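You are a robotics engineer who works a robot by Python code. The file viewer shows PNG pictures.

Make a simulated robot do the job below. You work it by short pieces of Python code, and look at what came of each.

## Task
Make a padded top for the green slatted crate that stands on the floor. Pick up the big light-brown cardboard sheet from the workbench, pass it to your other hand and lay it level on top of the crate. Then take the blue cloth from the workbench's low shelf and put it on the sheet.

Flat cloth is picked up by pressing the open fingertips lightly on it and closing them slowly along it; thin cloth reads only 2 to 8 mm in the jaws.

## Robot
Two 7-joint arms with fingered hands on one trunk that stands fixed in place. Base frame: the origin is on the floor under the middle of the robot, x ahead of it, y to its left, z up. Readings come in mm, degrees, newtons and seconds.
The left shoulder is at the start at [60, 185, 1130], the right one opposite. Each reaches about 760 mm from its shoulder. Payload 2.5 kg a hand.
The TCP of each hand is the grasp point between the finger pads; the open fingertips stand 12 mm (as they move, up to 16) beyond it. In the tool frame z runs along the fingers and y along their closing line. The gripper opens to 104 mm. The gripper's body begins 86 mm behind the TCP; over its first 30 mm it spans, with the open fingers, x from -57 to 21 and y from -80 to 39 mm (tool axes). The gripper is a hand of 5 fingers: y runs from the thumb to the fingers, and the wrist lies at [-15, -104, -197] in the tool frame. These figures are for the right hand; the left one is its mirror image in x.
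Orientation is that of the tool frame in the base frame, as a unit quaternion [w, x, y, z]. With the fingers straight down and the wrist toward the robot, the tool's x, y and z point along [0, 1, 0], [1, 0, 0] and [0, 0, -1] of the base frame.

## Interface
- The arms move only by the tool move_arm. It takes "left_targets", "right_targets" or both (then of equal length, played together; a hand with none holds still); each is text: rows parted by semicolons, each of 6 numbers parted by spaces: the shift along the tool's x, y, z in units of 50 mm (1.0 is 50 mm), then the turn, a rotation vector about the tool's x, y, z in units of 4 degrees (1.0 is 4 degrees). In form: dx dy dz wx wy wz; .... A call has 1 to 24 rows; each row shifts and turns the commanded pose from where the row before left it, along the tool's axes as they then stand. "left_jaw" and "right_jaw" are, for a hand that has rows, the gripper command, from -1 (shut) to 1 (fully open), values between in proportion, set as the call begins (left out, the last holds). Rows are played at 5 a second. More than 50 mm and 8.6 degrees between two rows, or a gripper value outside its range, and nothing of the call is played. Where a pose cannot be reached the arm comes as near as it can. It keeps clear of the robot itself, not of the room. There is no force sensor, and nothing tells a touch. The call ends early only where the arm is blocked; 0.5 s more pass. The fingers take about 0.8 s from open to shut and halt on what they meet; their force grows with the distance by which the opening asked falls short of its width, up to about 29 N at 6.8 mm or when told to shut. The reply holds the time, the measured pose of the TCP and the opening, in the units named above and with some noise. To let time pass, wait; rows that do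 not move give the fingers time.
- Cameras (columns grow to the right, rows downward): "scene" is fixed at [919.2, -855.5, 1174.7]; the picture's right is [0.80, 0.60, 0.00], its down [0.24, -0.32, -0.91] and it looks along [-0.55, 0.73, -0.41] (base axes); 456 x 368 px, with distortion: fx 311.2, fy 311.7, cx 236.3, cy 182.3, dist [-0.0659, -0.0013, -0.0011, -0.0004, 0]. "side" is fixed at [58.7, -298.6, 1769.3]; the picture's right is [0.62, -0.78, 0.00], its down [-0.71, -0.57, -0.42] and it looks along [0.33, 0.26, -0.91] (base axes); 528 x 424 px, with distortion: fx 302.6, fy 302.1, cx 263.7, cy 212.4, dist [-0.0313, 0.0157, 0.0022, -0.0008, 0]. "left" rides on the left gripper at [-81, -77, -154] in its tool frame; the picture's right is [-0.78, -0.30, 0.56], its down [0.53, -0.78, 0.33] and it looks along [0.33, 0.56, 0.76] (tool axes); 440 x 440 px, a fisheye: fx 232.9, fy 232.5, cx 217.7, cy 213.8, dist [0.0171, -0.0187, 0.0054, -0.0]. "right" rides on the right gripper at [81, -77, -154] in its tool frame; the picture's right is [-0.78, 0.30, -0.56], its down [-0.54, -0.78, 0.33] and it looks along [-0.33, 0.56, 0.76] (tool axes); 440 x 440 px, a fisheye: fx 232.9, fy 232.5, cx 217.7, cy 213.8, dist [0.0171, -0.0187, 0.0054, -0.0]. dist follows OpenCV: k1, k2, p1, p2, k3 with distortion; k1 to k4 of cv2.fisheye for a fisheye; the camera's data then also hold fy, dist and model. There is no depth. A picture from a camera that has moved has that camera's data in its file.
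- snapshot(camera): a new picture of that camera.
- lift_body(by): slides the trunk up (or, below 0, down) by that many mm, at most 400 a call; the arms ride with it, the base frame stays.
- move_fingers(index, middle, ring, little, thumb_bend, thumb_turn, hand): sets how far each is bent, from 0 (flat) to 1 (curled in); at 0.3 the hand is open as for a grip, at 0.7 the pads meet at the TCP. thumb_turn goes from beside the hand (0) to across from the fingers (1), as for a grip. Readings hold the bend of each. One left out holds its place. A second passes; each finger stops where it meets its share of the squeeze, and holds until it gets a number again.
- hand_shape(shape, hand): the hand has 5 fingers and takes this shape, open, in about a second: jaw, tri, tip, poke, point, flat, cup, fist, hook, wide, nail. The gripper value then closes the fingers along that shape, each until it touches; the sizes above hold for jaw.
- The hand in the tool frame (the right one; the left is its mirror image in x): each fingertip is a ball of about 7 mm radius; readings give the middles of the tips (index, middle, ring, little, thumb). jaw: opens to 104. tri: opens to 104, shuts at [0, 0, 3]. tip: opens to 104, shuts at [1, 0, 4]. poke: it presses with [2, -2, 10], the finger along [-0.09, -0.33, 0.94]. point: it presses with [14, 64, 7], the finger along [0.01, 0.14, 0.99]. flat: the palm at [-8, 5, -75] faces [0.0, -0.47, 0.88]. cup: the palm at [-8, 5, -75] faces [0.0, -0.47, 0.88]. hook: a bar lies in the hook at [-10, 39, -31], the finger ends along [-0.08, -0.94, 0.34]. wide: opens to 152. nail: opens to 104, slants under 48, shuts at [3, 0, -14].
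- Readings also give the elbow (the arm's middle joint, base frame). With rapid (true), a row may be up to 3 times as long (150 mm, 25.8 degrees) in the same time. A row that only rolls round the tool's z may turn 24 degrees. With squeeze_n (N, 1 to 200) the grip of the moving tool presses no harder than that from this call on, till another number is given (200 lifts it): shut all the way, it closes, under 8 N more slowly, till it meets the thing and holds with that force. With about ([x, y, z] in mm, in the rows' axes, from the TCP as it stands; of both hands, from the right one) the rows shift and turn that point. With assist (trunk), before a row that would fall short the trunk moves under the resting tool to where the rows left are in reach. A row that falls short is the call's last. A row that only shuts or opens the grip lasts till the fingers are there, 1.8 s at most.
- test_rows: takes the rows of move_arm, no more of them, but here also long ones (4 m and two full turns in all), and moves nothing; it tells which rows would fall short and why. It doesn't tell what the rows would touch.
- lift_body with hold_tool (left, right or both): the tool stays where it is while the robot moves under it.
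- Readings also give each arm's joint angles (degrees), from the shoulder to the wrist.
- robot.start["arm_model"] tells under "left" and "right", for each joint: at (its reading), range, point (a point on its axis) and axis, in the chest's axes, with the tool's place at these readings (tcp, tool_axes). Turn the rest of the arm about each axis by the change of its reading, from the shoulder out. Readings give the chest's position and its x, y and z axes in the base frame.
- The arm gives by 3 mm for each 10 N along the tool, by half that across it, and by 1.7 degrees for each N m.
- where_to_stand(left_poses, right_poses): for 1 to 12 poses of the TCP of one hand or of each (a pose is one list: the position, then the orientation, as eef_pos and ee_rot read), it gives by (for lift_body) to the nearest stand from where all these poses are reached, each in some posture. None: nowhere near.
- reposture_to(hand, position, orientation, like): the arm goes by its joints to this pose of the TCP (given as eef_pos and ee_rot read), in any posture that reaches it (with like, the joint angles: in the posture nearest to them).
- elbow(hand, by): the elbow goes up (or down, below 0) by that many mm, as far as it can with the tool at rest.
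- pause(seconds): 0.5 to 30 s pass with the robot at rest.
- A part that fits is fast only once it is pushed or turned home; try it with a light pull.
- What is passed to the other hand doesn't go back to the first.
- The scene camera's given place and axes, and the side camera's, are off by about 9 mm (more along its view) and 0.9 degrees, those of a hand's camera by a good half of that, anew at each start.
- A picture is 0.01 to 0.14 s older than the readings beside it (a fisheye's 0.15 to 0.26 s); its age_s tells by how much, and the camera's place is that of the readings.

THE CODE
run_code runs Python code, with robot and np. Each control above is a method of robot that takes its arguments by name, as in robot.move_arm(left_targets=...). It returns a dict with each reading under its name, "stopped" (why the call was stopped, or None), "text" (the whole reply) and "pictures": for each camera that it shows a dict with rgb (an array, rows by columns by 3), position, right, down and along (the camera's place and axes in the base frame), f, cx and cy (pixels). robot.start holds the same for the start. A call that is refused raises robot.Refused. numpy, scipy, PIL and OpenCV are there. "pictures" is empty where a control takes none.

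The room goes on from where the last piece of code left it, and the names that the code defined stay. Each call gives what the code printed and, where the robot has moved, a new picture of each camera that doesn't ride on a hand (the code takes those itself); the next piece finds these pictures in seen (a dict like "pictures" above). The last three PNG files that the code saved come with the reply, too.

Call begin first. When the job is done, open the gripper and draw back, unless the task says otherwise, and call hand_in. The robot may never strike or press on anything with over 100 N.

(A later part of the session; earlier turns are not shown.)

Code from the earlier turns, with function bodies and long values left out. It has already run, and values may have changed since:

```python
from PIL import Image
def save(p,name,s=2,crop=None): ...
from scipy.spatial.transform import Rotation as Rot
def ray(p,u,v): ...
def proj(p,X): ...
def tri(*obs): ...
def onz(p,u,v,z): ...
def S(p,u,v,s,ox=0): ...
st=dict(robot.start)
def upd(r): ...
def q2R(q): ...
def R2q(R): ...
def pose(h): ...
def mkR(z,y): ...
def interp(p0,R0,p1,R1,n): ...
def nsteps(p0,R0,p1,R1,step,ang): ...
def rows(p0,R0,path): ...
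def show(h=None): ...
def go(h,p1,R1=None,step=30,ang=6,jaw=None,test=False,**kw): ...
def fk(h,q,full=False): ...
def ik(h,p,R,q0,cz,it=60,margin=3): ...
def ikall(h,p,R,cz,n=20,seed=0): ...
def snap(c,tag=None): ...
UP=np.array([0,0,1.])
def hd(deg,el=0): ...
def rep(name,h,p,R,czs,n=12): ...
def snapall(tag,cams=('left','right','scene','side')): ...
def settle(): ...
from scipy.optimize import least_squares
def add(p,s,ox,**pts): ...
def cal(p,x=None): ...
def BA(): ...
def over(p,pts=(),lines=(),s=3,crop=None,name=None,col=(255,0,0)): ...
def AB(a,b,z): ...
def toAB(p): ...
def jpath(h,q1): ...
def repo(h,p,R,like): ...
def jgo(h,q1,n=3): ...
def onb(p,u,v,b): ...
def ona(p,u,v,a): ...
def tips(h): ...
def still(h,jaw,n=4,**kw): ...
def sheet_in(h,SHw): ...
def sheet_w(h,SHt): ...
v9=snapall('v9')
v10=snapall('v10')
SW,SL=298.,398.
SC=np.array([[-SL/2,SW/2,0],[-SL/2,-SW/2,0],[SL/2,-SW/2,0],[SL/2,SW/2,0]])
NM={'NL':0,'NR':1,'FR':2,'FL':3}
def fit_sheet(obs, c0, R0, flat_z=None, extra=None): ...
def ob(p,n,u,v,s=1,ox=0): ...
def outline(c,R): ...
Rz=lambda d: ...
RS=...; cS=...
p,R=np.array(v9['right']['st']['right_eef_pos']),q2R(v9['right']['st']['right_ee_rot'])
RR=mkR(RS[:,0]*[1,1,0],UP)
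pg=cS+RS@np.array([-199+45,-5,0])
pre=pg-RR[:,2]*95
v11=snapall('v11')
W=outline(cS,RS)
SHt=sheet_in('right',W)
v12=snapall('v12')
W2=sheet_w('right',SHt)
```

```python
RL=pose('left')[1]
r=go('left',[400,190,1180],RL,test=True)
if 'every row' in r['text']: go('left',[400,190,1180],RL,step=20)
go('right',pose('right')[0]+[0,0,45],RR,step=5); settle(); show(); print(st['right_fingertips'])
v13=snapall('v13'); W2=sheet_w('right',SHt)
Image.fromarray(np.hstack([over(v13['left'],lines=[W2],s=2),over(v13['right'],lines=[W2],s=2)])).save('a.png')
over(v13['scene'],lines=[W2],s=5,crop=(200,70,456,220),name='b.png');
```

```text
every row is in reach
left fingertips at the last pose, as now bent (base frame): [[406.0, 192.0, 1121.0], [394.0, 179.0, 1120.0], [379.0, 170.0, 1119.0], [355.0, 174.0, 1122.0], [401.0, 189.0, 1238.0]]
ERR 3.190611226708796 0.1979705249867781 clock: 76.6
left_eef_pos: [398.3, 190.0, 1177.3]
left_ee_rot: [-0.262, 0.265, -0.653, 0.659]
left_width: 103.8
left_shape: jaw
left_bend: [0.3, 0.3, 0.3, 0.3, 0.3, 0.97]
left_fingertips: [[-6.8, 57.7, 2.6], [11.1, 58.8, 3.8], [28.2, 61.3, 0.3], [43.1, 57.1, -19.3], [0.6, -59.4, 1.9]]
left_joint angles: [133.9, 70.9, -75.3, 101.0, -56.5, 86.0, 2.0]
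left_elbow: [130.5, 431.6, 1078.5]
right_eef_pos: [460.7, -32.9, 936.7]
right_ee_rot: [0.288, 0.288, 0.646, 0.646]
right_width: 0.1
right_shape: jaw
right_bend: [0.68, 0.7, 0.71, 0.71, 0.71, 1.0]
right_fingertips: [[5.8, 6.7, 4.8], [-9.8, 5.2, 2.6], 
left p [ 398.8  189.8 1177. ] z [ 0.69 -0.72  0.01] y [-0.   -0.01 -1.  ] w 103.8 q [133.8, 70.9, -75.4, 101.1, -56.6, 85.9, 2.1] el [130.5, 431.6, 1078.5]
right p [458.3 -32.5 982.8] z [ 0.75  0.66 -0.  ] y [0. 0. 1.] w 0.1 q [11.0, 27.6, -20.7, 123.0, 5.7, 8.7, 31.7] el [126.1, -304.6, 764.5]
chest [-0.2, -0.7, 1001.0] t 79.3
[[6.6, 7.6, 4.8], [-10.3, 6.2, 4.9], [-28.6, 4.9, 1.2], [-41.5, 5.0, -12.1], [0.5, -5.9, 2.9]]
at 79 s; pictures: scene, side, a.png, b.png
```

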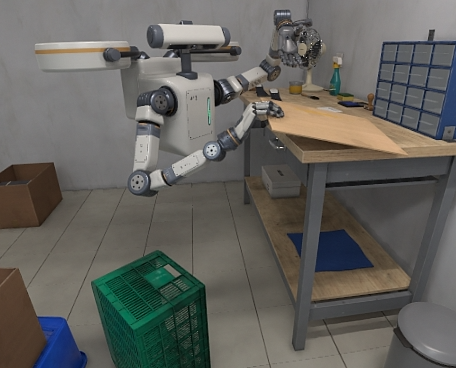

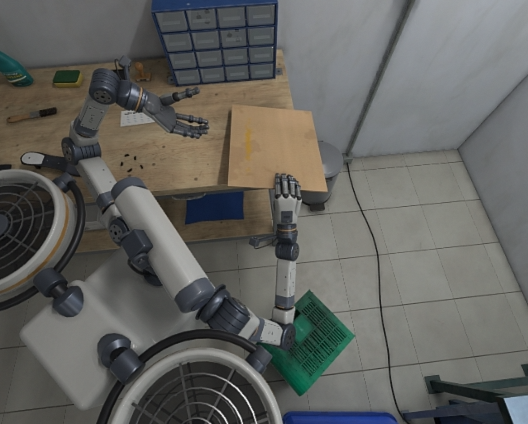

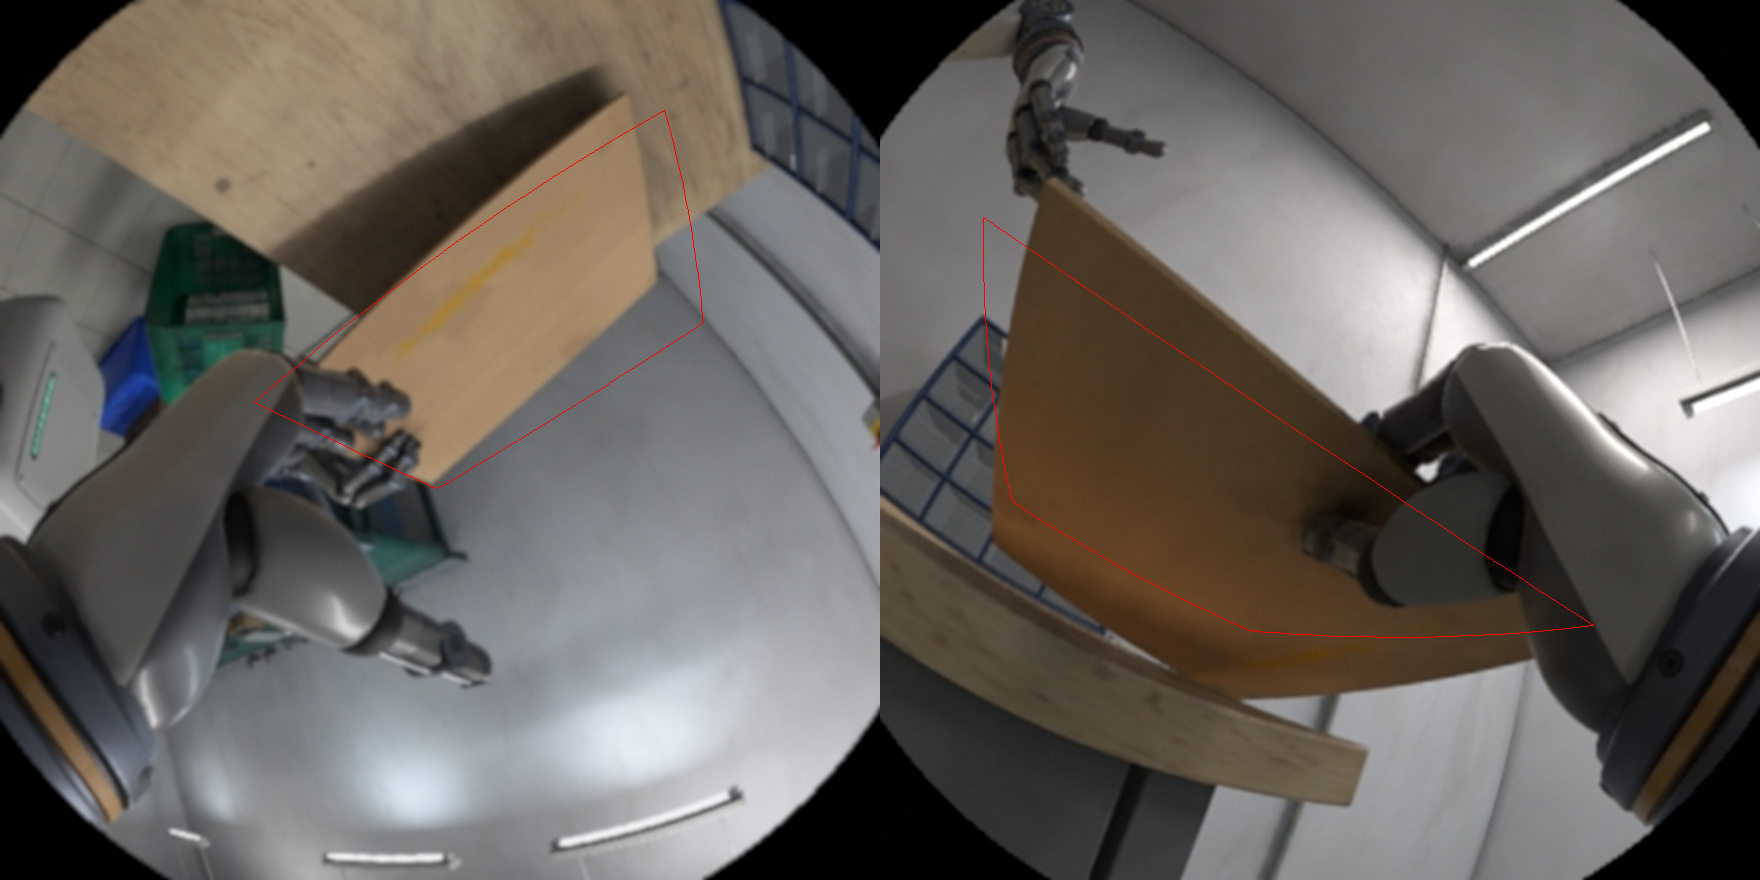

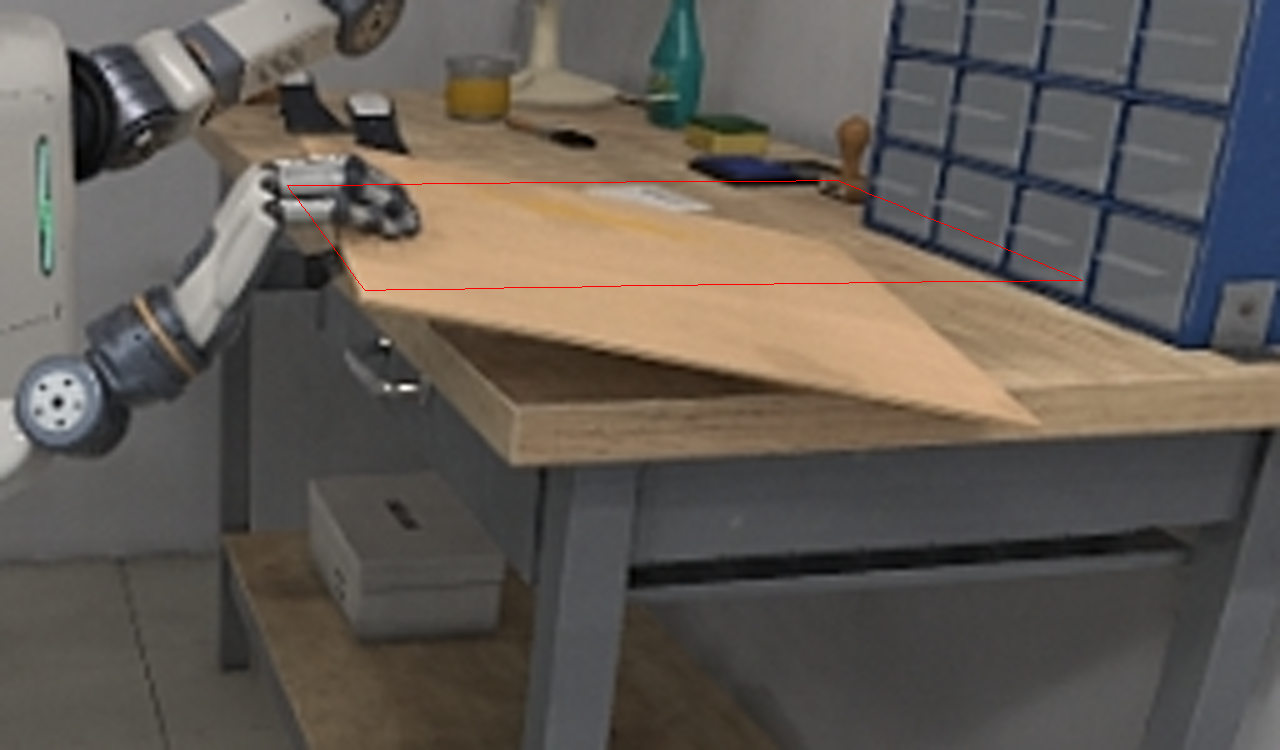

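```python
def rel(h,c,R):
    p,Rh=pose(h); tc=R.T@(p-c); n=Rh.T@R[:,2]
    print(h,'TCP in sheet frame',tc.round(1),'normal in tool',n.round(3),'sheet x in tool',(Rh.T@R[:,0]).round(3))
    return Rh.T@(c-p),Rh.T@R
def obc(p,n,u,v,s,crop): return (p,n,(u+.5)/s-.5+crop[0],(v+.5)/s-.5+crop[1])
cr=(200,70)
c1,R1=fit_sheet([ob(v13['left'],'FL',627,95,2),ob(v13['left'],'FR',657,285,2),ob(v13['right'],'NL',1049,179,2,880),ob(v13['right'],'FL',992,540,2,880),obc(v13['scene'],'NR',366,303,5,cr),obc(v13['scene'],'FR',1041,425,5,cr),ob(v13['side'],'NL',227.5,186),ob(v13['side'],'FL',231.5,105),ob(v13['side'],'NR',326,191)],cS+[0,0,40],RS)
print(outline(c1,R1)[:4]); HS=rel('right',c1,R1)
go('right',pose('right')[0]+[0,0,50],RR,step=5); settle(); show('right'); print(st['right_fingertips'])
def held(h,HS):
    p,R=pose(h); return p+R@HS[0],R@HS[1]
v14=snapall('v14'); W2=outline(*held('right',HS))
Image.fromarray(np.hstack([over(v14['left'],lines=[W2],s=2),over(v14['right'],lines=[W2],s=2)])).save('a.png')
over(v14['scene'],lines=[W2],s=5,crop=(200,50,456,200),name='b.png');
```

```text
centre [569.8  72.6 955.8] AB [ 96.7 104.9 955.8] heading 41.1 normal [0.232 0.031 0.972] tilt 13.5 res [ 0.2 -0.4  0.7 -0.7  0.1  0.3  0.   0.  -1.6 -0.7 -1.3 -0.1 -0.2  0.2  0.  -0.2  1.   0.7]
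[[ 328.514   58.346 1013.843]
 [ 516.886 -169.472  976.176]
 [ 811.112   86.791  897.662]
 [ 622.739  314.609  935.329]]
right TCP in sheet frame [-155.4   -6.4   -2.9] normal in tool [-0.13   0.973  0.192] sheet x in tool [-0.008 -0.194  0.981]
right p [ 458.6  -32.2 1031.6] z [ 0.75  0.66 -0.  ] y [-0.  0.  1.] w 0.1 q [18.5, 28.5, -20.1, 127.3, 8.2, -1.4, 34.1] el [154.0, -308.3, 777.8]
chest [-0.2, -0.7, 1001.0] t 82.3
[[8.0, 7.2, 4.8], [-10.3, 6.2, 4.9], [-27.4, 4.8, 1.4], [-42.1, 4.5, -13.0], [0.9, -6.7, 3.6]]
at 82 s; pictures: scene, side, a.png, b.png
```

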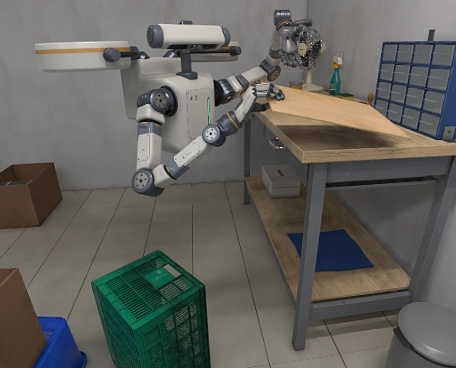

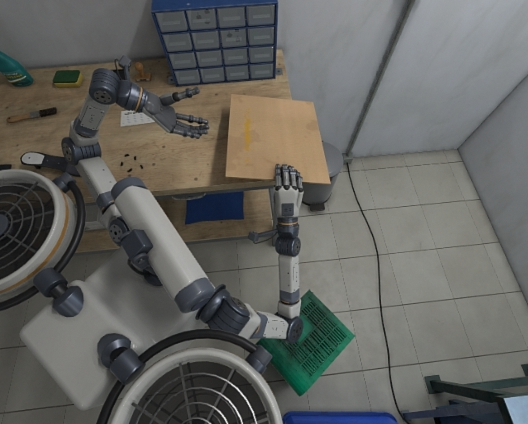

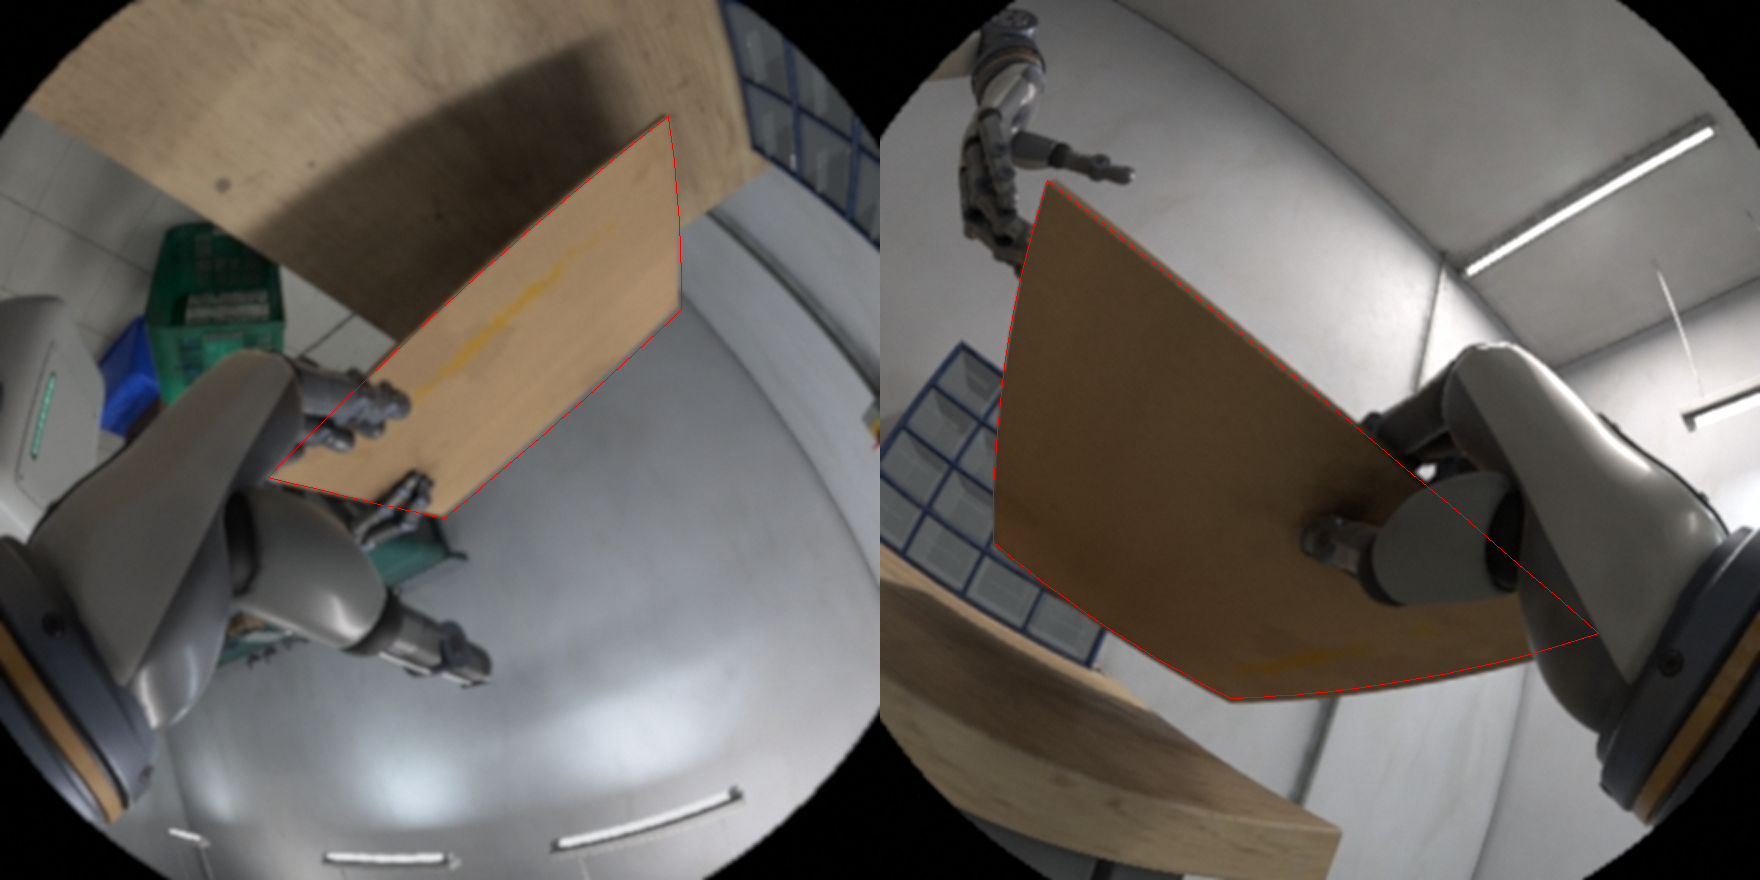

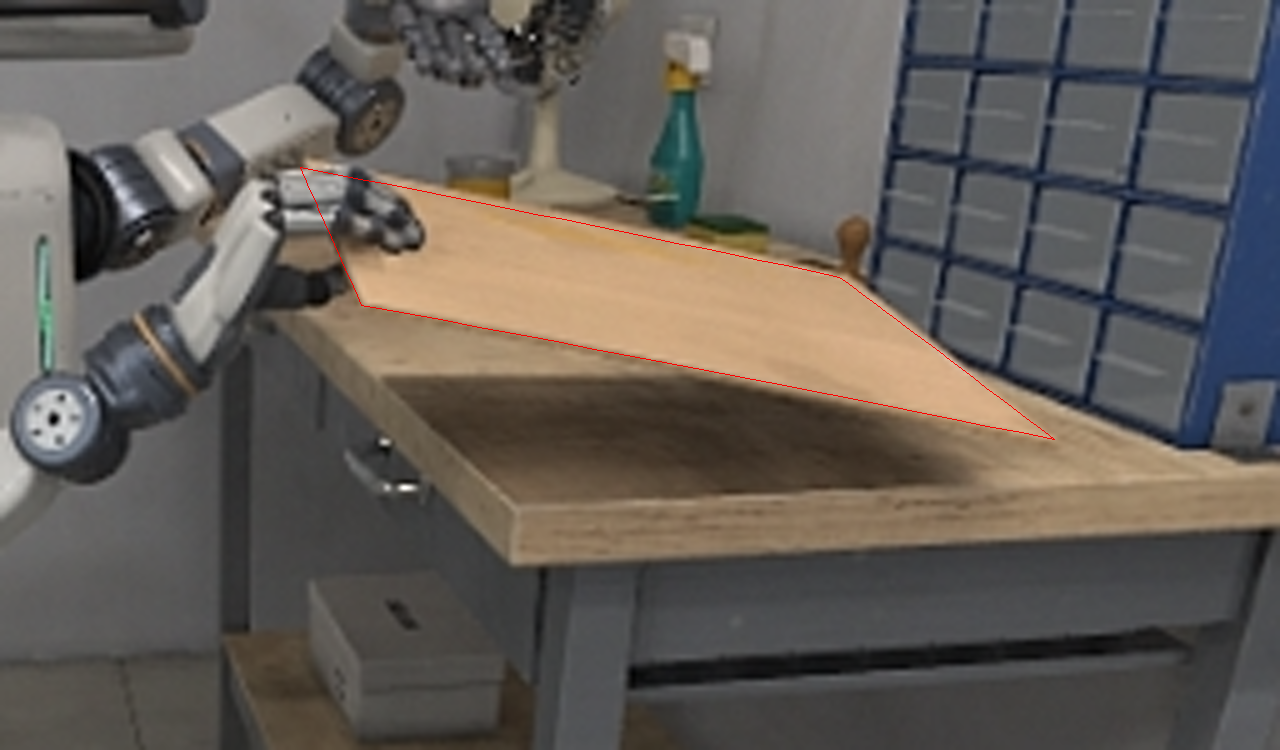

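```python
Rs=Rz(41); RR2=Rs@HS[1].T
go('right',[455,-35,1035],RR2,step=5,ang=1.5); settle(); show('right')
c2,R2=held('right',HS); print(c2,R2[:,2])
def left_R(Rs,roll=0,pitch=0):
    R=mkR(-Rs[:,1],-Rs[:,2])
    return R@Rot.from_euler('z',roll,degrees=True).as_matrix()@Rot.from_euler('x',pitch,degrees=True).as_matrix()
for rl in (-5,5): print(rl,left_R(R2,rl).T@(-R2[:,2]))
RL=left_R(R2,4)
DEP=36
pgl=c2+R2@np.array([0,149-DEP,-2]); prel=pgl-RL[:,2]*95
r=go('left',prel,RL,test=True)
if 'every row' in r['text']: go('left',prel,RL,step=15)
settle(); show()
v15=snapall('v15'); W2=outline(*held('right',HS))
Image.fromarray(np.hstack([over(v15['left'],lines=[W2],s=2),over(v15['right'],lines=[W2],s=2)])).save('a.png')
over(v15['scene'],lines=[W2],s=5,crop=(200,20,456,170),name='b.png');
```

```text
right p [ 457.3  -34.1 1035.4] z [0.72 0.67 0.19] y [-0.23 -0.03  0.97] w 0.1 q [18.4, 26.0, -20.7, 118.4, 4.7, 18.7, 30.1] el [153.6, -298.4, 774.6]
chest [-0.2, -0.7, 1001.0] t 85.0
[ 570.146   72.973 1038.065] [ 0.003 -0.001  1.   ]
-5 [-0.087  0.996 -0.   ]
5 [ 0.087  0.996 -0.   ]
every row is in reach
left fingertips at the last pose, as now bent (base frame): [[442.0, 235.0, 981.0], [430.0, 223.0, 979.0], [415.0, 215.0, 976.0], [391.0, 219.0, 979.0], [432.0, 226.0, 1097.0]]
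left p [ 433.3  229.7 1037.5] z [ 0.66 -0.75 -0.  ] y [ 0.04  0.04 -1.  ] w 103.8 q [114.6, 89.3, -82.5, 114.2, -60.7, 67.9, -20.6] el [80.1, 454.8, 1012.5]
right p [ 457.3  -34.3 1035.2] z [0.72 0.67 0.19] y [-0.23 -0.03  0.97] w 0.1 q [18.3, 26.0, -20.6, 118.4, 4.7, 18.7, 30.1] el [153.6, -298.4, 774.6]
chest [-0.2, -0.7, 1001.0] t 88.0
at 88 s; pictures: scene, side, a.png, b.png
```

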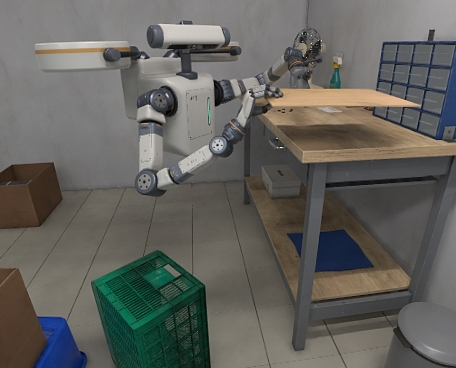

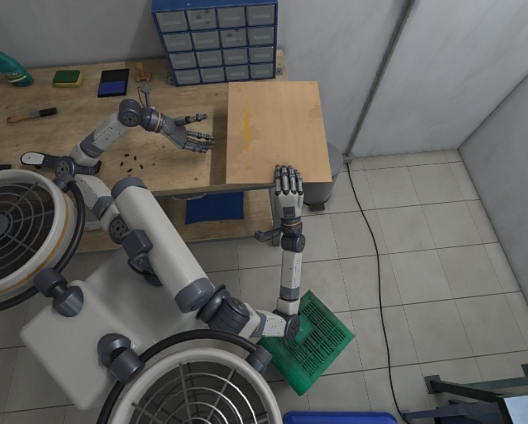

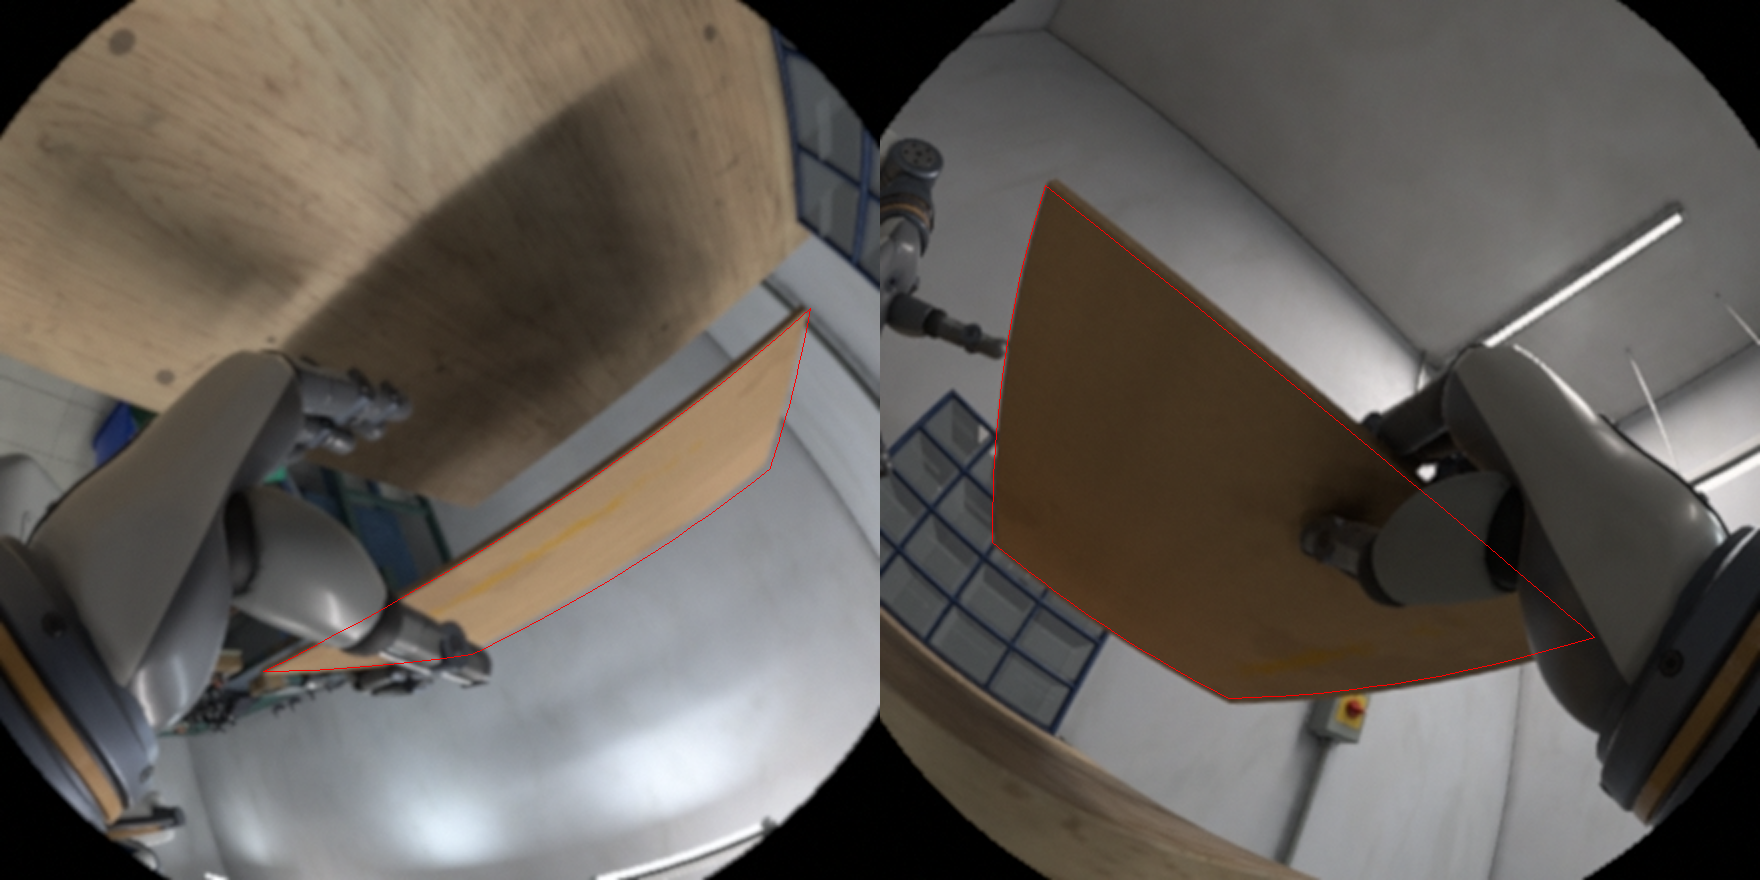

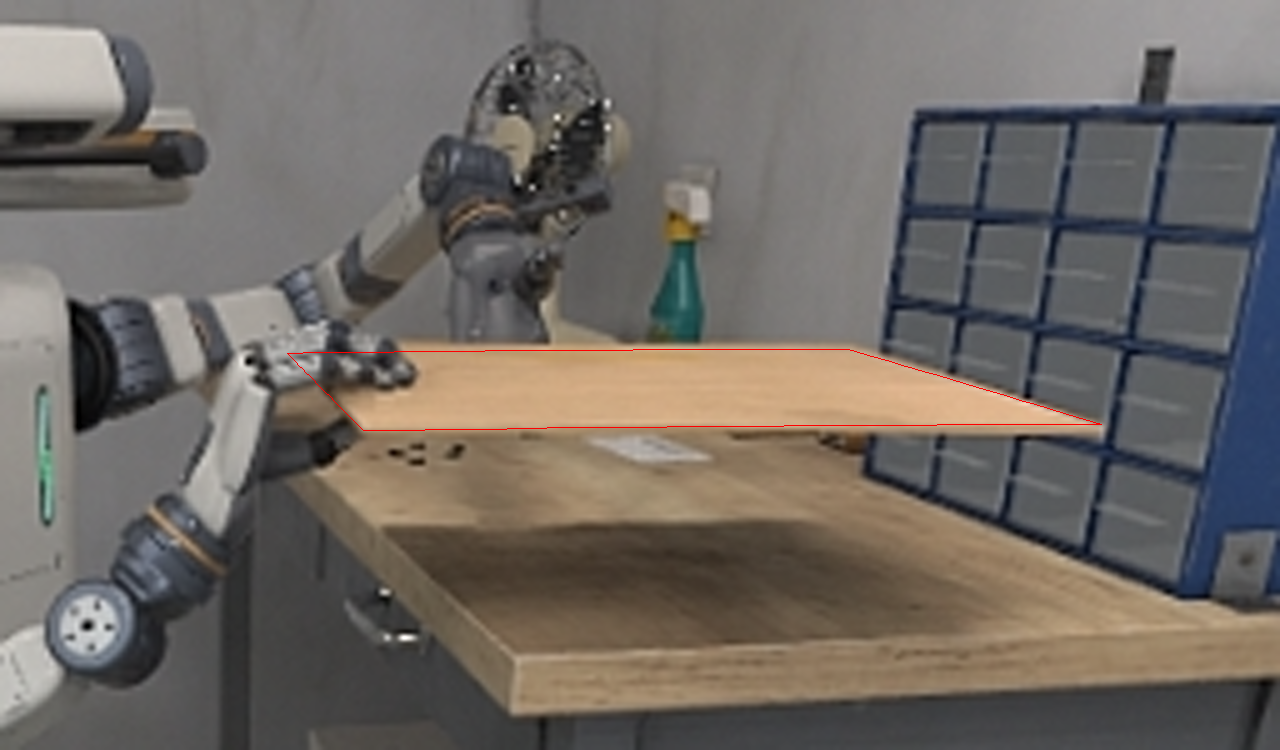

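```python
r=upd(robot.elbow(hand='left',by=60)); show('left')
c2,R2=fit_sheet([ob(v15['left'],'FL',808,308,2),ob(v15['left'],'FR',767,467,2),ob(v15['right'],'NL',1051,180,2,880),obc(v15['scene'],'NR',363,431,5,(200,20)),obc(v15['scene'],'FR',1104,428,5,(200,20)),ob(v15['side'],'NL',226,182),ob(v15['side'],'FL',228.5,82.5),ob(v15['side'],'NR',330,186),ob(v15['side'],'FR',317,81.5),ob(v15['left'],('NL','FL'),520,533,2)],c2,R2)
HS=rel('right',c2,R2)
RL=left_R(R2,4); pgl=c2+R2@np.array([0,149-DEP,-2])
go('left',pgl,RL,step=10); settle(); go('left',pgl,RL); settle(); show(); print(pose('left')[0]-pgl)
v16=snapall('v16'); W2=outline(c2,R2)
Image.fromarray(np.hstack([over(v16['left'],lines=[W2],s=2),over(v16['right'],lines=[W2],s=2)])).save('a.png')
```

```text
left p [ 433.3  229.7 1037.7] z [ 0.66 -0.75 -0.  ] y [ 0.04  0.04 -1.  ] w 103.8 q [114.6, 89.2, -82.5, 114.2, -60.7, 67.9, -20.6] el [80.1, 454.8, 1012.5]
chest [-0.2, -0.7, 1001.0] t 88.4
centre [ 569.7   72.3 1038.5] AB [  96.6  104.6 1038.5] heading 40.7 normal [ 0.018 -0.003  1.   ] tilt 1.1 res [ 0.9  0.5 -0.3 -0.2  0.1  0.3 -0.7 -0.7 -1.1  0.7 -0.7  1.2  0.1 -0.2  1.3 -4.6 -0.6  0.1  1.2]
right TCP in sheet frame [-154.7   -7.5   -5.1] normal in tool [-0.142  0.969  0.203] sheet x in tool [-0.013 -0.206  0.978]
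left p [ 495.6  158.7 1038.4] z [ 0.65 -0.76 -0.02] y [ 0.03  0.05 -1.  ] w 103.8 q [114.3, 70.8, -87.6, 107.7, -67.5, 59.9, -11.6] el [158.8, 434.3, 1045.7]
right p [ 457.3  -34.3 1035.2] z [0.72 0.67 0.19] y [-0.23 -0.03  0.97] w 0.1 q [18.3, 26.0, -20.6, 118.4, 4.7, 18.8, 30.1] el [153.6, -298.4, 774.6]
chest [-0.2, -0.7, 1001.4] t 92.4
[-0.365  0.799  0.242]
at 92 s; pictures: scene, side, a.png
```

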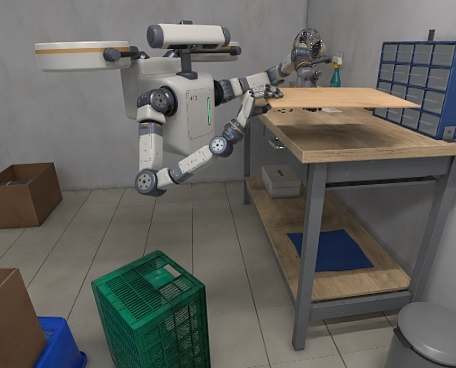

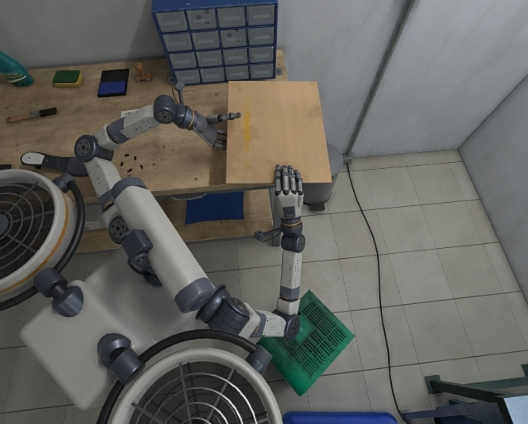

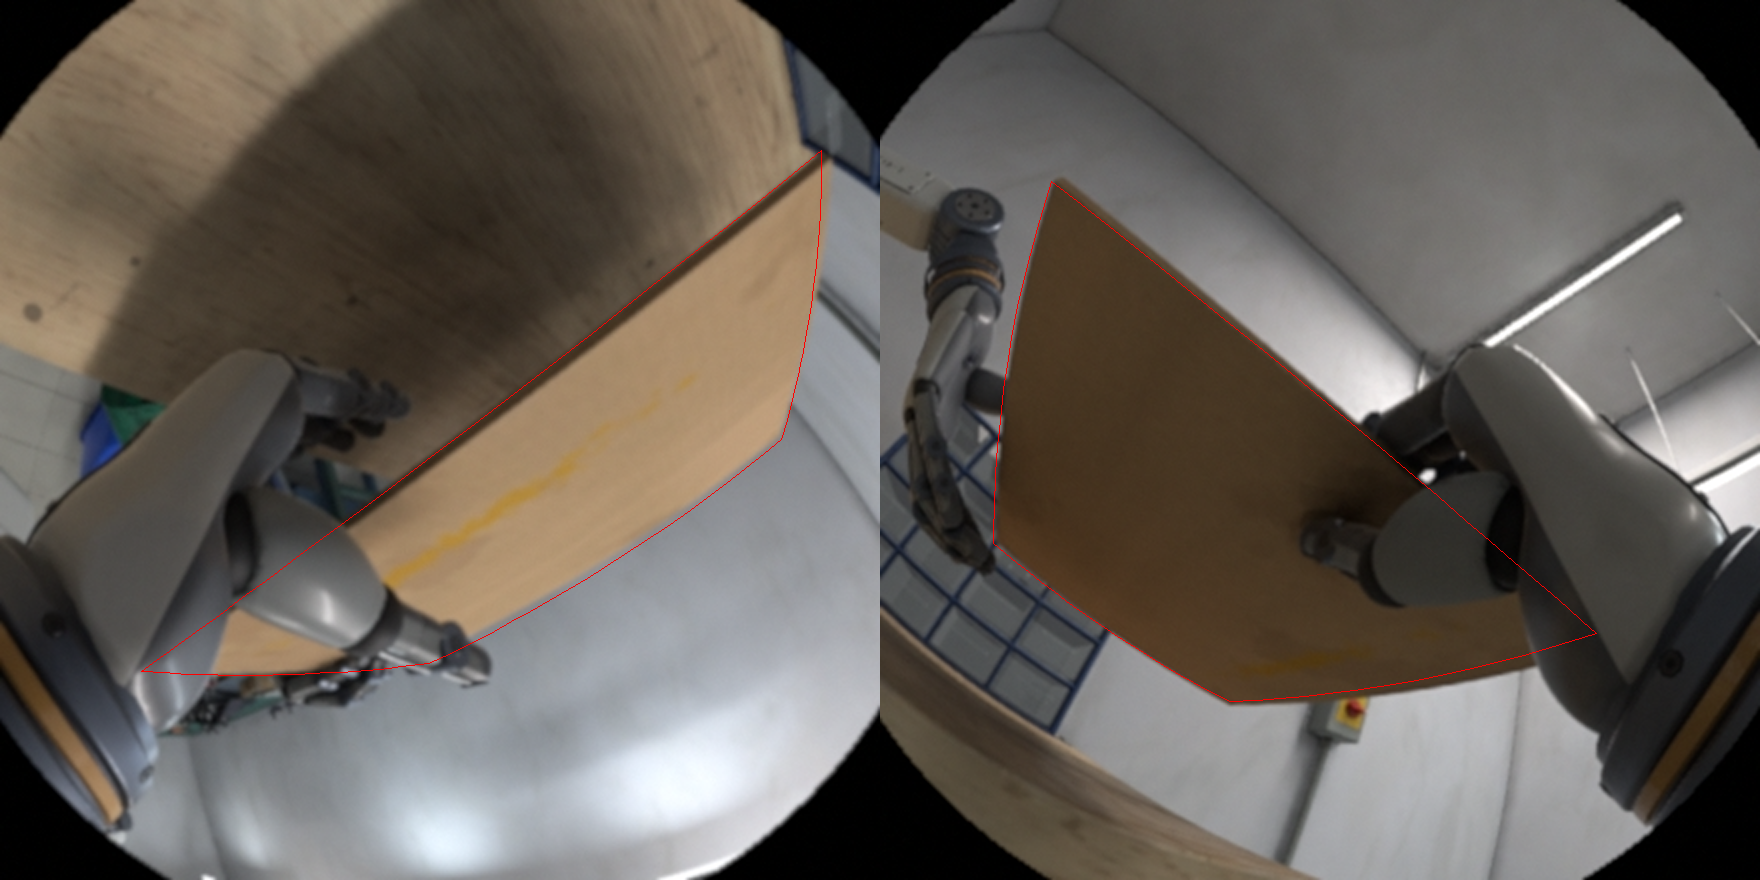

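```python
go('left',pose('left')[0]+[0,0,2],RL)
still('left',-0.6,4); print(st['left_width'])
still('left',-1,6,squeeze_n=200); settle(); print(st['left_width'],st['left_fingertips'],st['left_bend']); show()
v17=snapall('v17')
Image.fromarray(np.hstack([over(v17['left'],lines=[W2],s=2),over(v17['right'],lines=[W2],s=2)])).save('a.png')
```

```text
19.4
0.3 [[-5.6, 6.4, 4.2], [11.7, 5.2, 3.1], [26.8, 4.5, 1.0], [41.6, 2.7, -13.1], [0.6, -8.0, 2.6]] [0.7, 0.71, 0.71, 0.72, 0.69, 1.0]
left p [ 496.1  157.5 1040.5] z [ 0.66 -0.76 -0.01] y [ 0.04  0.05 -1.  ] w 0.3 q [114.5, 70.9, -87.6, 108.2, -68.2, 59.5, -10.7] el [157.4, 433.6, 1045.9]
right p [ 457.4  -34.1 1035.3] z [0.72 0.67 0.19] y [-0.22 -0.04  0.97] w 0.1 q [18.3, 25.9, -20.6, 118.4, 4.7, 18.7, 30.1] el [156.2, -293.2, 771.3]
chest [-0.2, -0.7, 1001.4] t 98.0
at 98 s; pictures: scene, side, a.png
```

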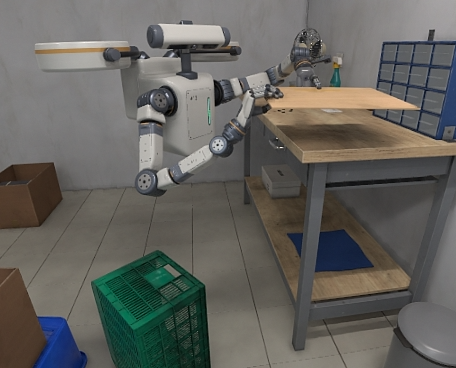

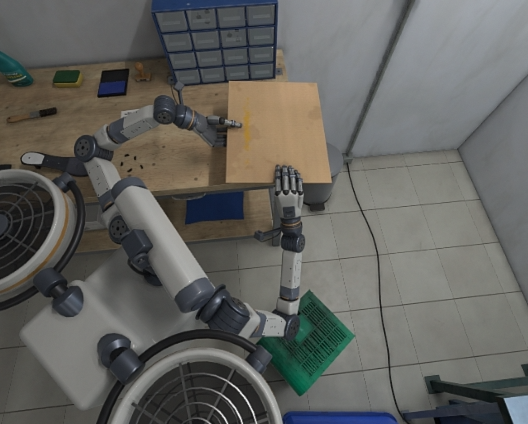

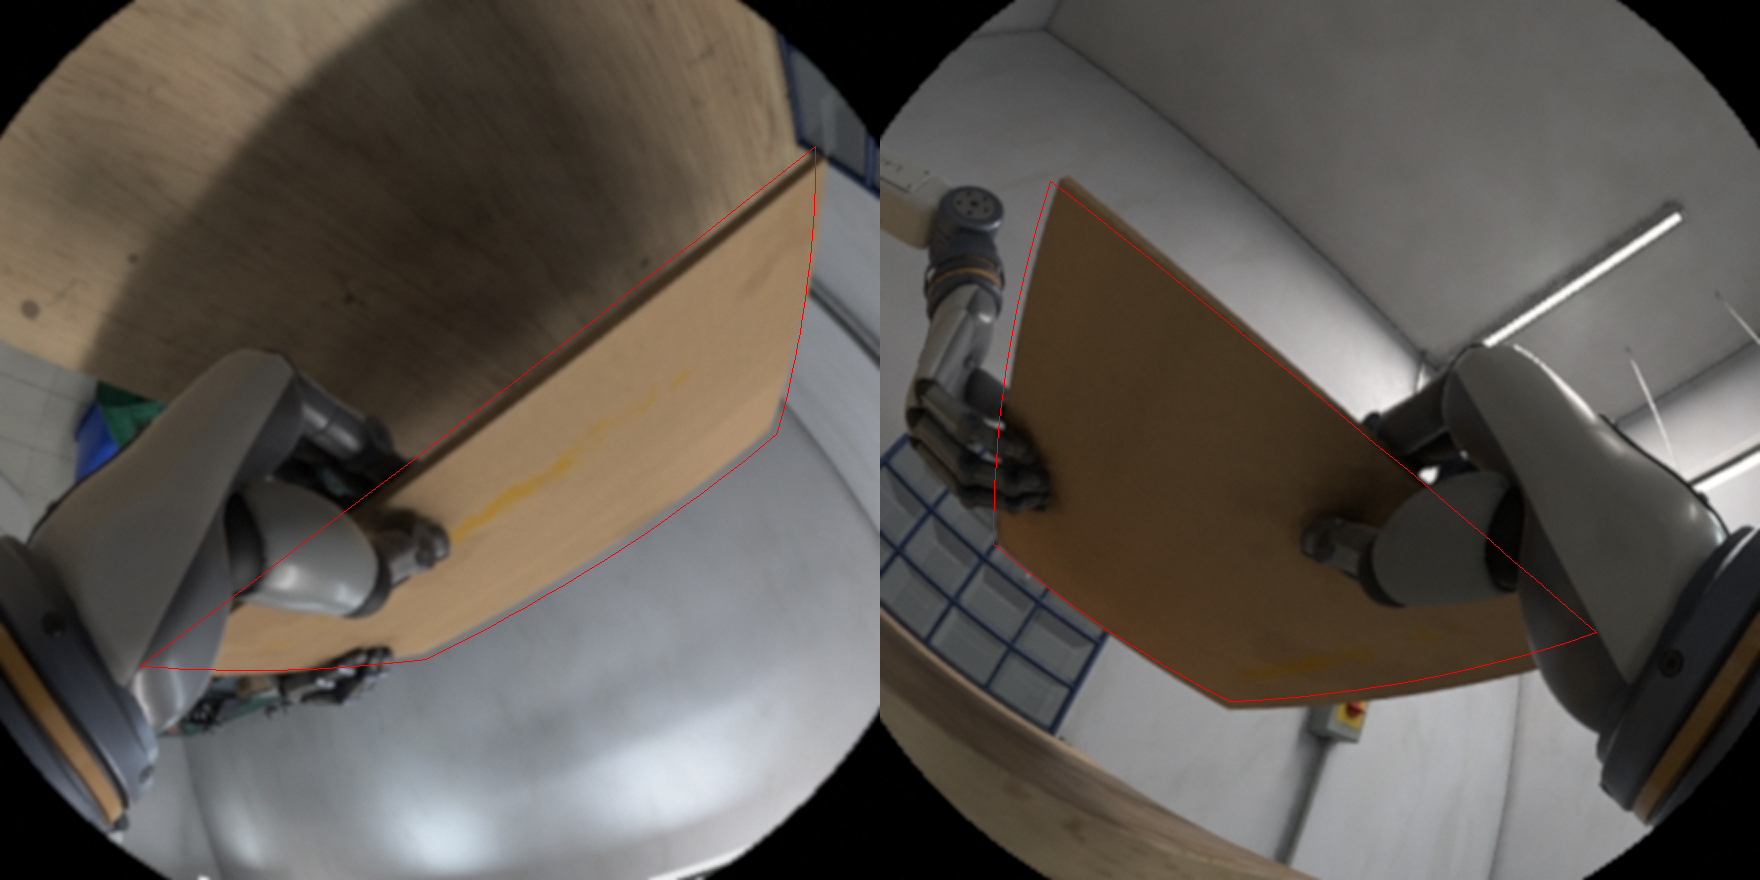

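```python
upd(robot.pause(seconds=1))
for j in (-0.75,-0.4,0.1,0.7): still('right',j,4); print(st['right_width'],st['left_width'])
settle(); print(st['left_fingertips']); show()
v18=snapall('v18')
Image.fromarray(np.hstack([over(v18['left'],lines=[W2],s=2),over(v18['right'],lines=[W2],s=2)])).save('a.png')
over(v18['scene'],lines=[W2],s=5,crop=(200,20,456,170),name='b.png');
```

```text
14.9 0.3
32.1 0.3
55.1 0.3
88.2 0.3
[[-7.4, 6.1, 4.9], [10.0, 5.1, 4.4], [27.3, 3.3, 0.2], [42.1, 1.0, -12.4], [-1.6, -8.0, 2.9]]
left p [ 496.   157.7 1040.4] z [ 0.65 -0.76 -0.01] y [ 0.03  0.05 -1.  ] w 0.3 q [114.5, 70.9, -87.6, 108.0, -67.9, 59.6, -10.8] el [157.0, 430.4, 1045.0]
right p [ 457.3  -34.3 1035.4] z [0.72 0.67 0.19] y [-0.23 -0.04  0.97] w 88.2 q [18.3, 25.8, -20.6, 118.3, 4.6, 19.0, 30.0] el [156.2, -293.2, 771.3]
chest [-0.2, -0.7, 1001.4] t 105.3
at 105 s; pictures: scene, side, a.png, b.png
```

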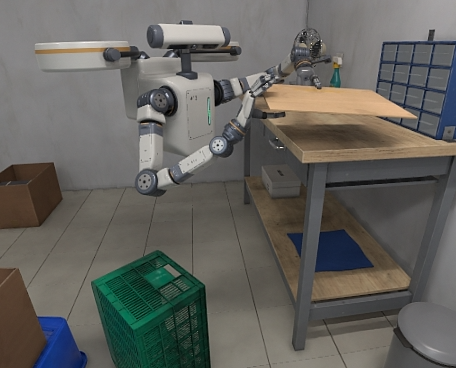

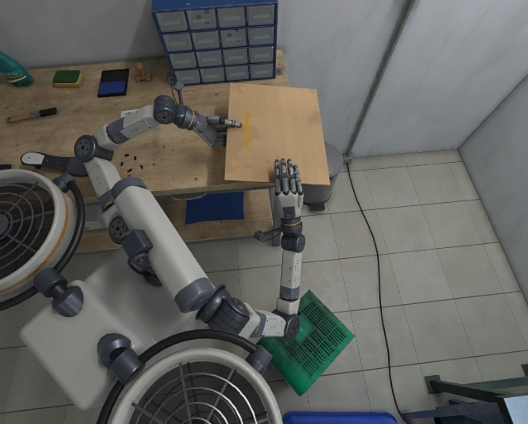

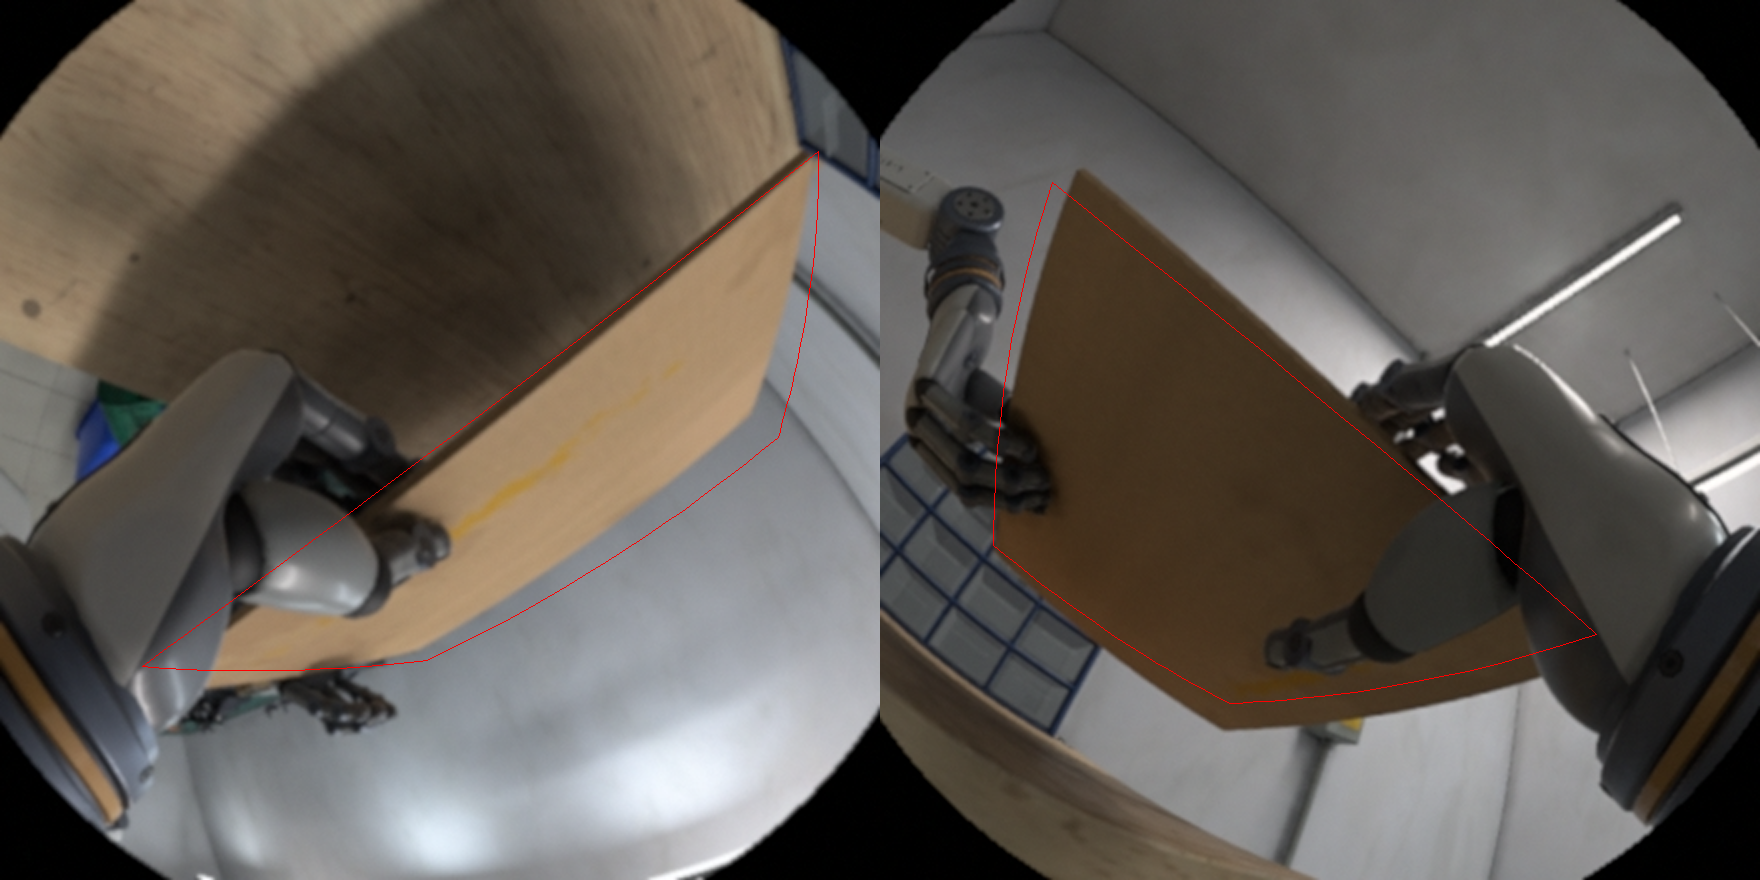

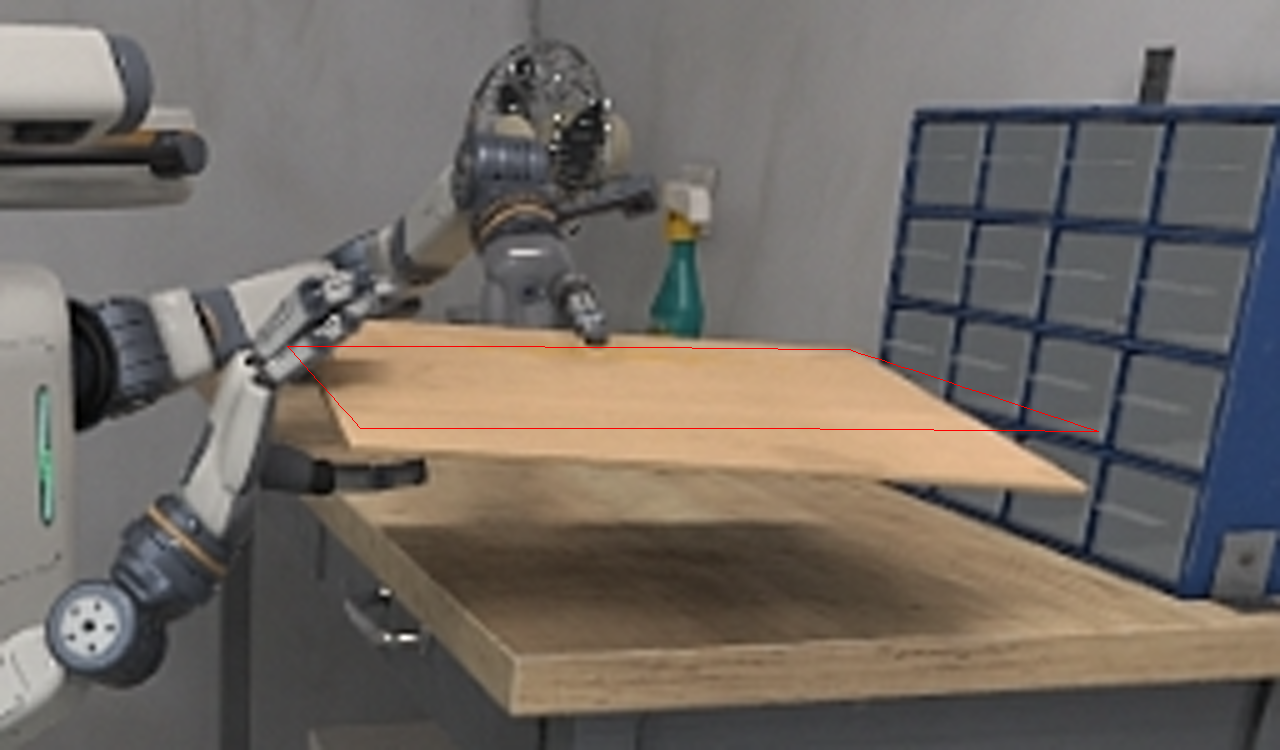

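```python
pR,RRn=pose('right')
t=pR+np.array([-55,-95,-5])
r=go('right',t,RRn,test=True)
if 'every row' in r['text']: go('right',t,RRn,step=12,jaw=1)
settle(); show()
v19=snapall('v19')
c3,R3=fit_sheet([ob(v18['left'],'FL',813,153,2),ob(v18['left'],'FR',752,412,2),ob(v18['right'],'NL',1084,169,2,880),ob(v18['right'],'FR',1226,728,2,880),obc(v18['scene'],'NR',351,446,5,(200,20)),obc(v18['scene'],'FR',1086,490,5,(200,20)),ob(v18['side'],'NL',224,179.5),ob(v18['side'],'FL',229,84),ob(v18['side'],'NR',327,185),ob(v18['side'],'FR',316.5,89)],c2,R2)
HL=rel('left',c3,R3); W2=outline(c3,R3)
Image.fromarray(np.hstack([over(v19['left'],lines=[W2],s=2),over(v19['right'],lines=[W2],s=2)])).save('a.png')
Image.fromarray(np.hstack([over(v19['scene'],lines=[W2],s=4,crop=(200,20,456,170)),over(v19['side'],lines=[W2],s=4,crop=(190,60,360,210))])).save('b.png')
```

```text
every row is in reach
right fingertips at the last pose, as now bent (base frame): [[389.0, -125.0, 1081.0], [400.0, -138.0, 1083.0], [409.0, -152.0, 1084.0], [408.0, -173.0, 1080.0], [416.0, -126.0, 981.0]]
left p [ 496.   157.6 1040.4] z [ 0.66 -0.75 -0.02] y [ 0.03  0.05 -1.  ] w 0.3 q [114.5, 70.9, -87.6, 108.0, -67.9, 59.6, -10.8] el [157.0, 430.4, 1045.0]
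right p [ 402.5 -130.9 1031.2] z [0.72 0.67 0.19] y [-0.23 -0.04  0.97] w 103.7 q [-2.5, 40.9, 0.2, 127.1, 12.6, 29.6, 37.3] el [69.1, -363.6, 797.1]
chest [-0.2, -0.7, 1001.4] t 108.3
centre [ 567.9   71.1 1032.4] AB [  97.   102.6 1032.4] heading 40.1 normal [ 0.121 -0.042  0.992] tilt 7.4 res [-0.1  0.1  0.2  0.9 -0.2  0.2 -2.1  0.1 -0.3 -0.  -1.4  0.1 -0.  -0.1  0.6 -1.2  2.6 -0.5 -1.1  0.8]
left TCP in sheet frame [  0.1 112.7  -4.4] normal in tool [-0.119 -0.988  0.096] sheet x in tool [-0.992  0.121  0.017]
at 108 s; pictures: scene, side, a.png, b.png
```

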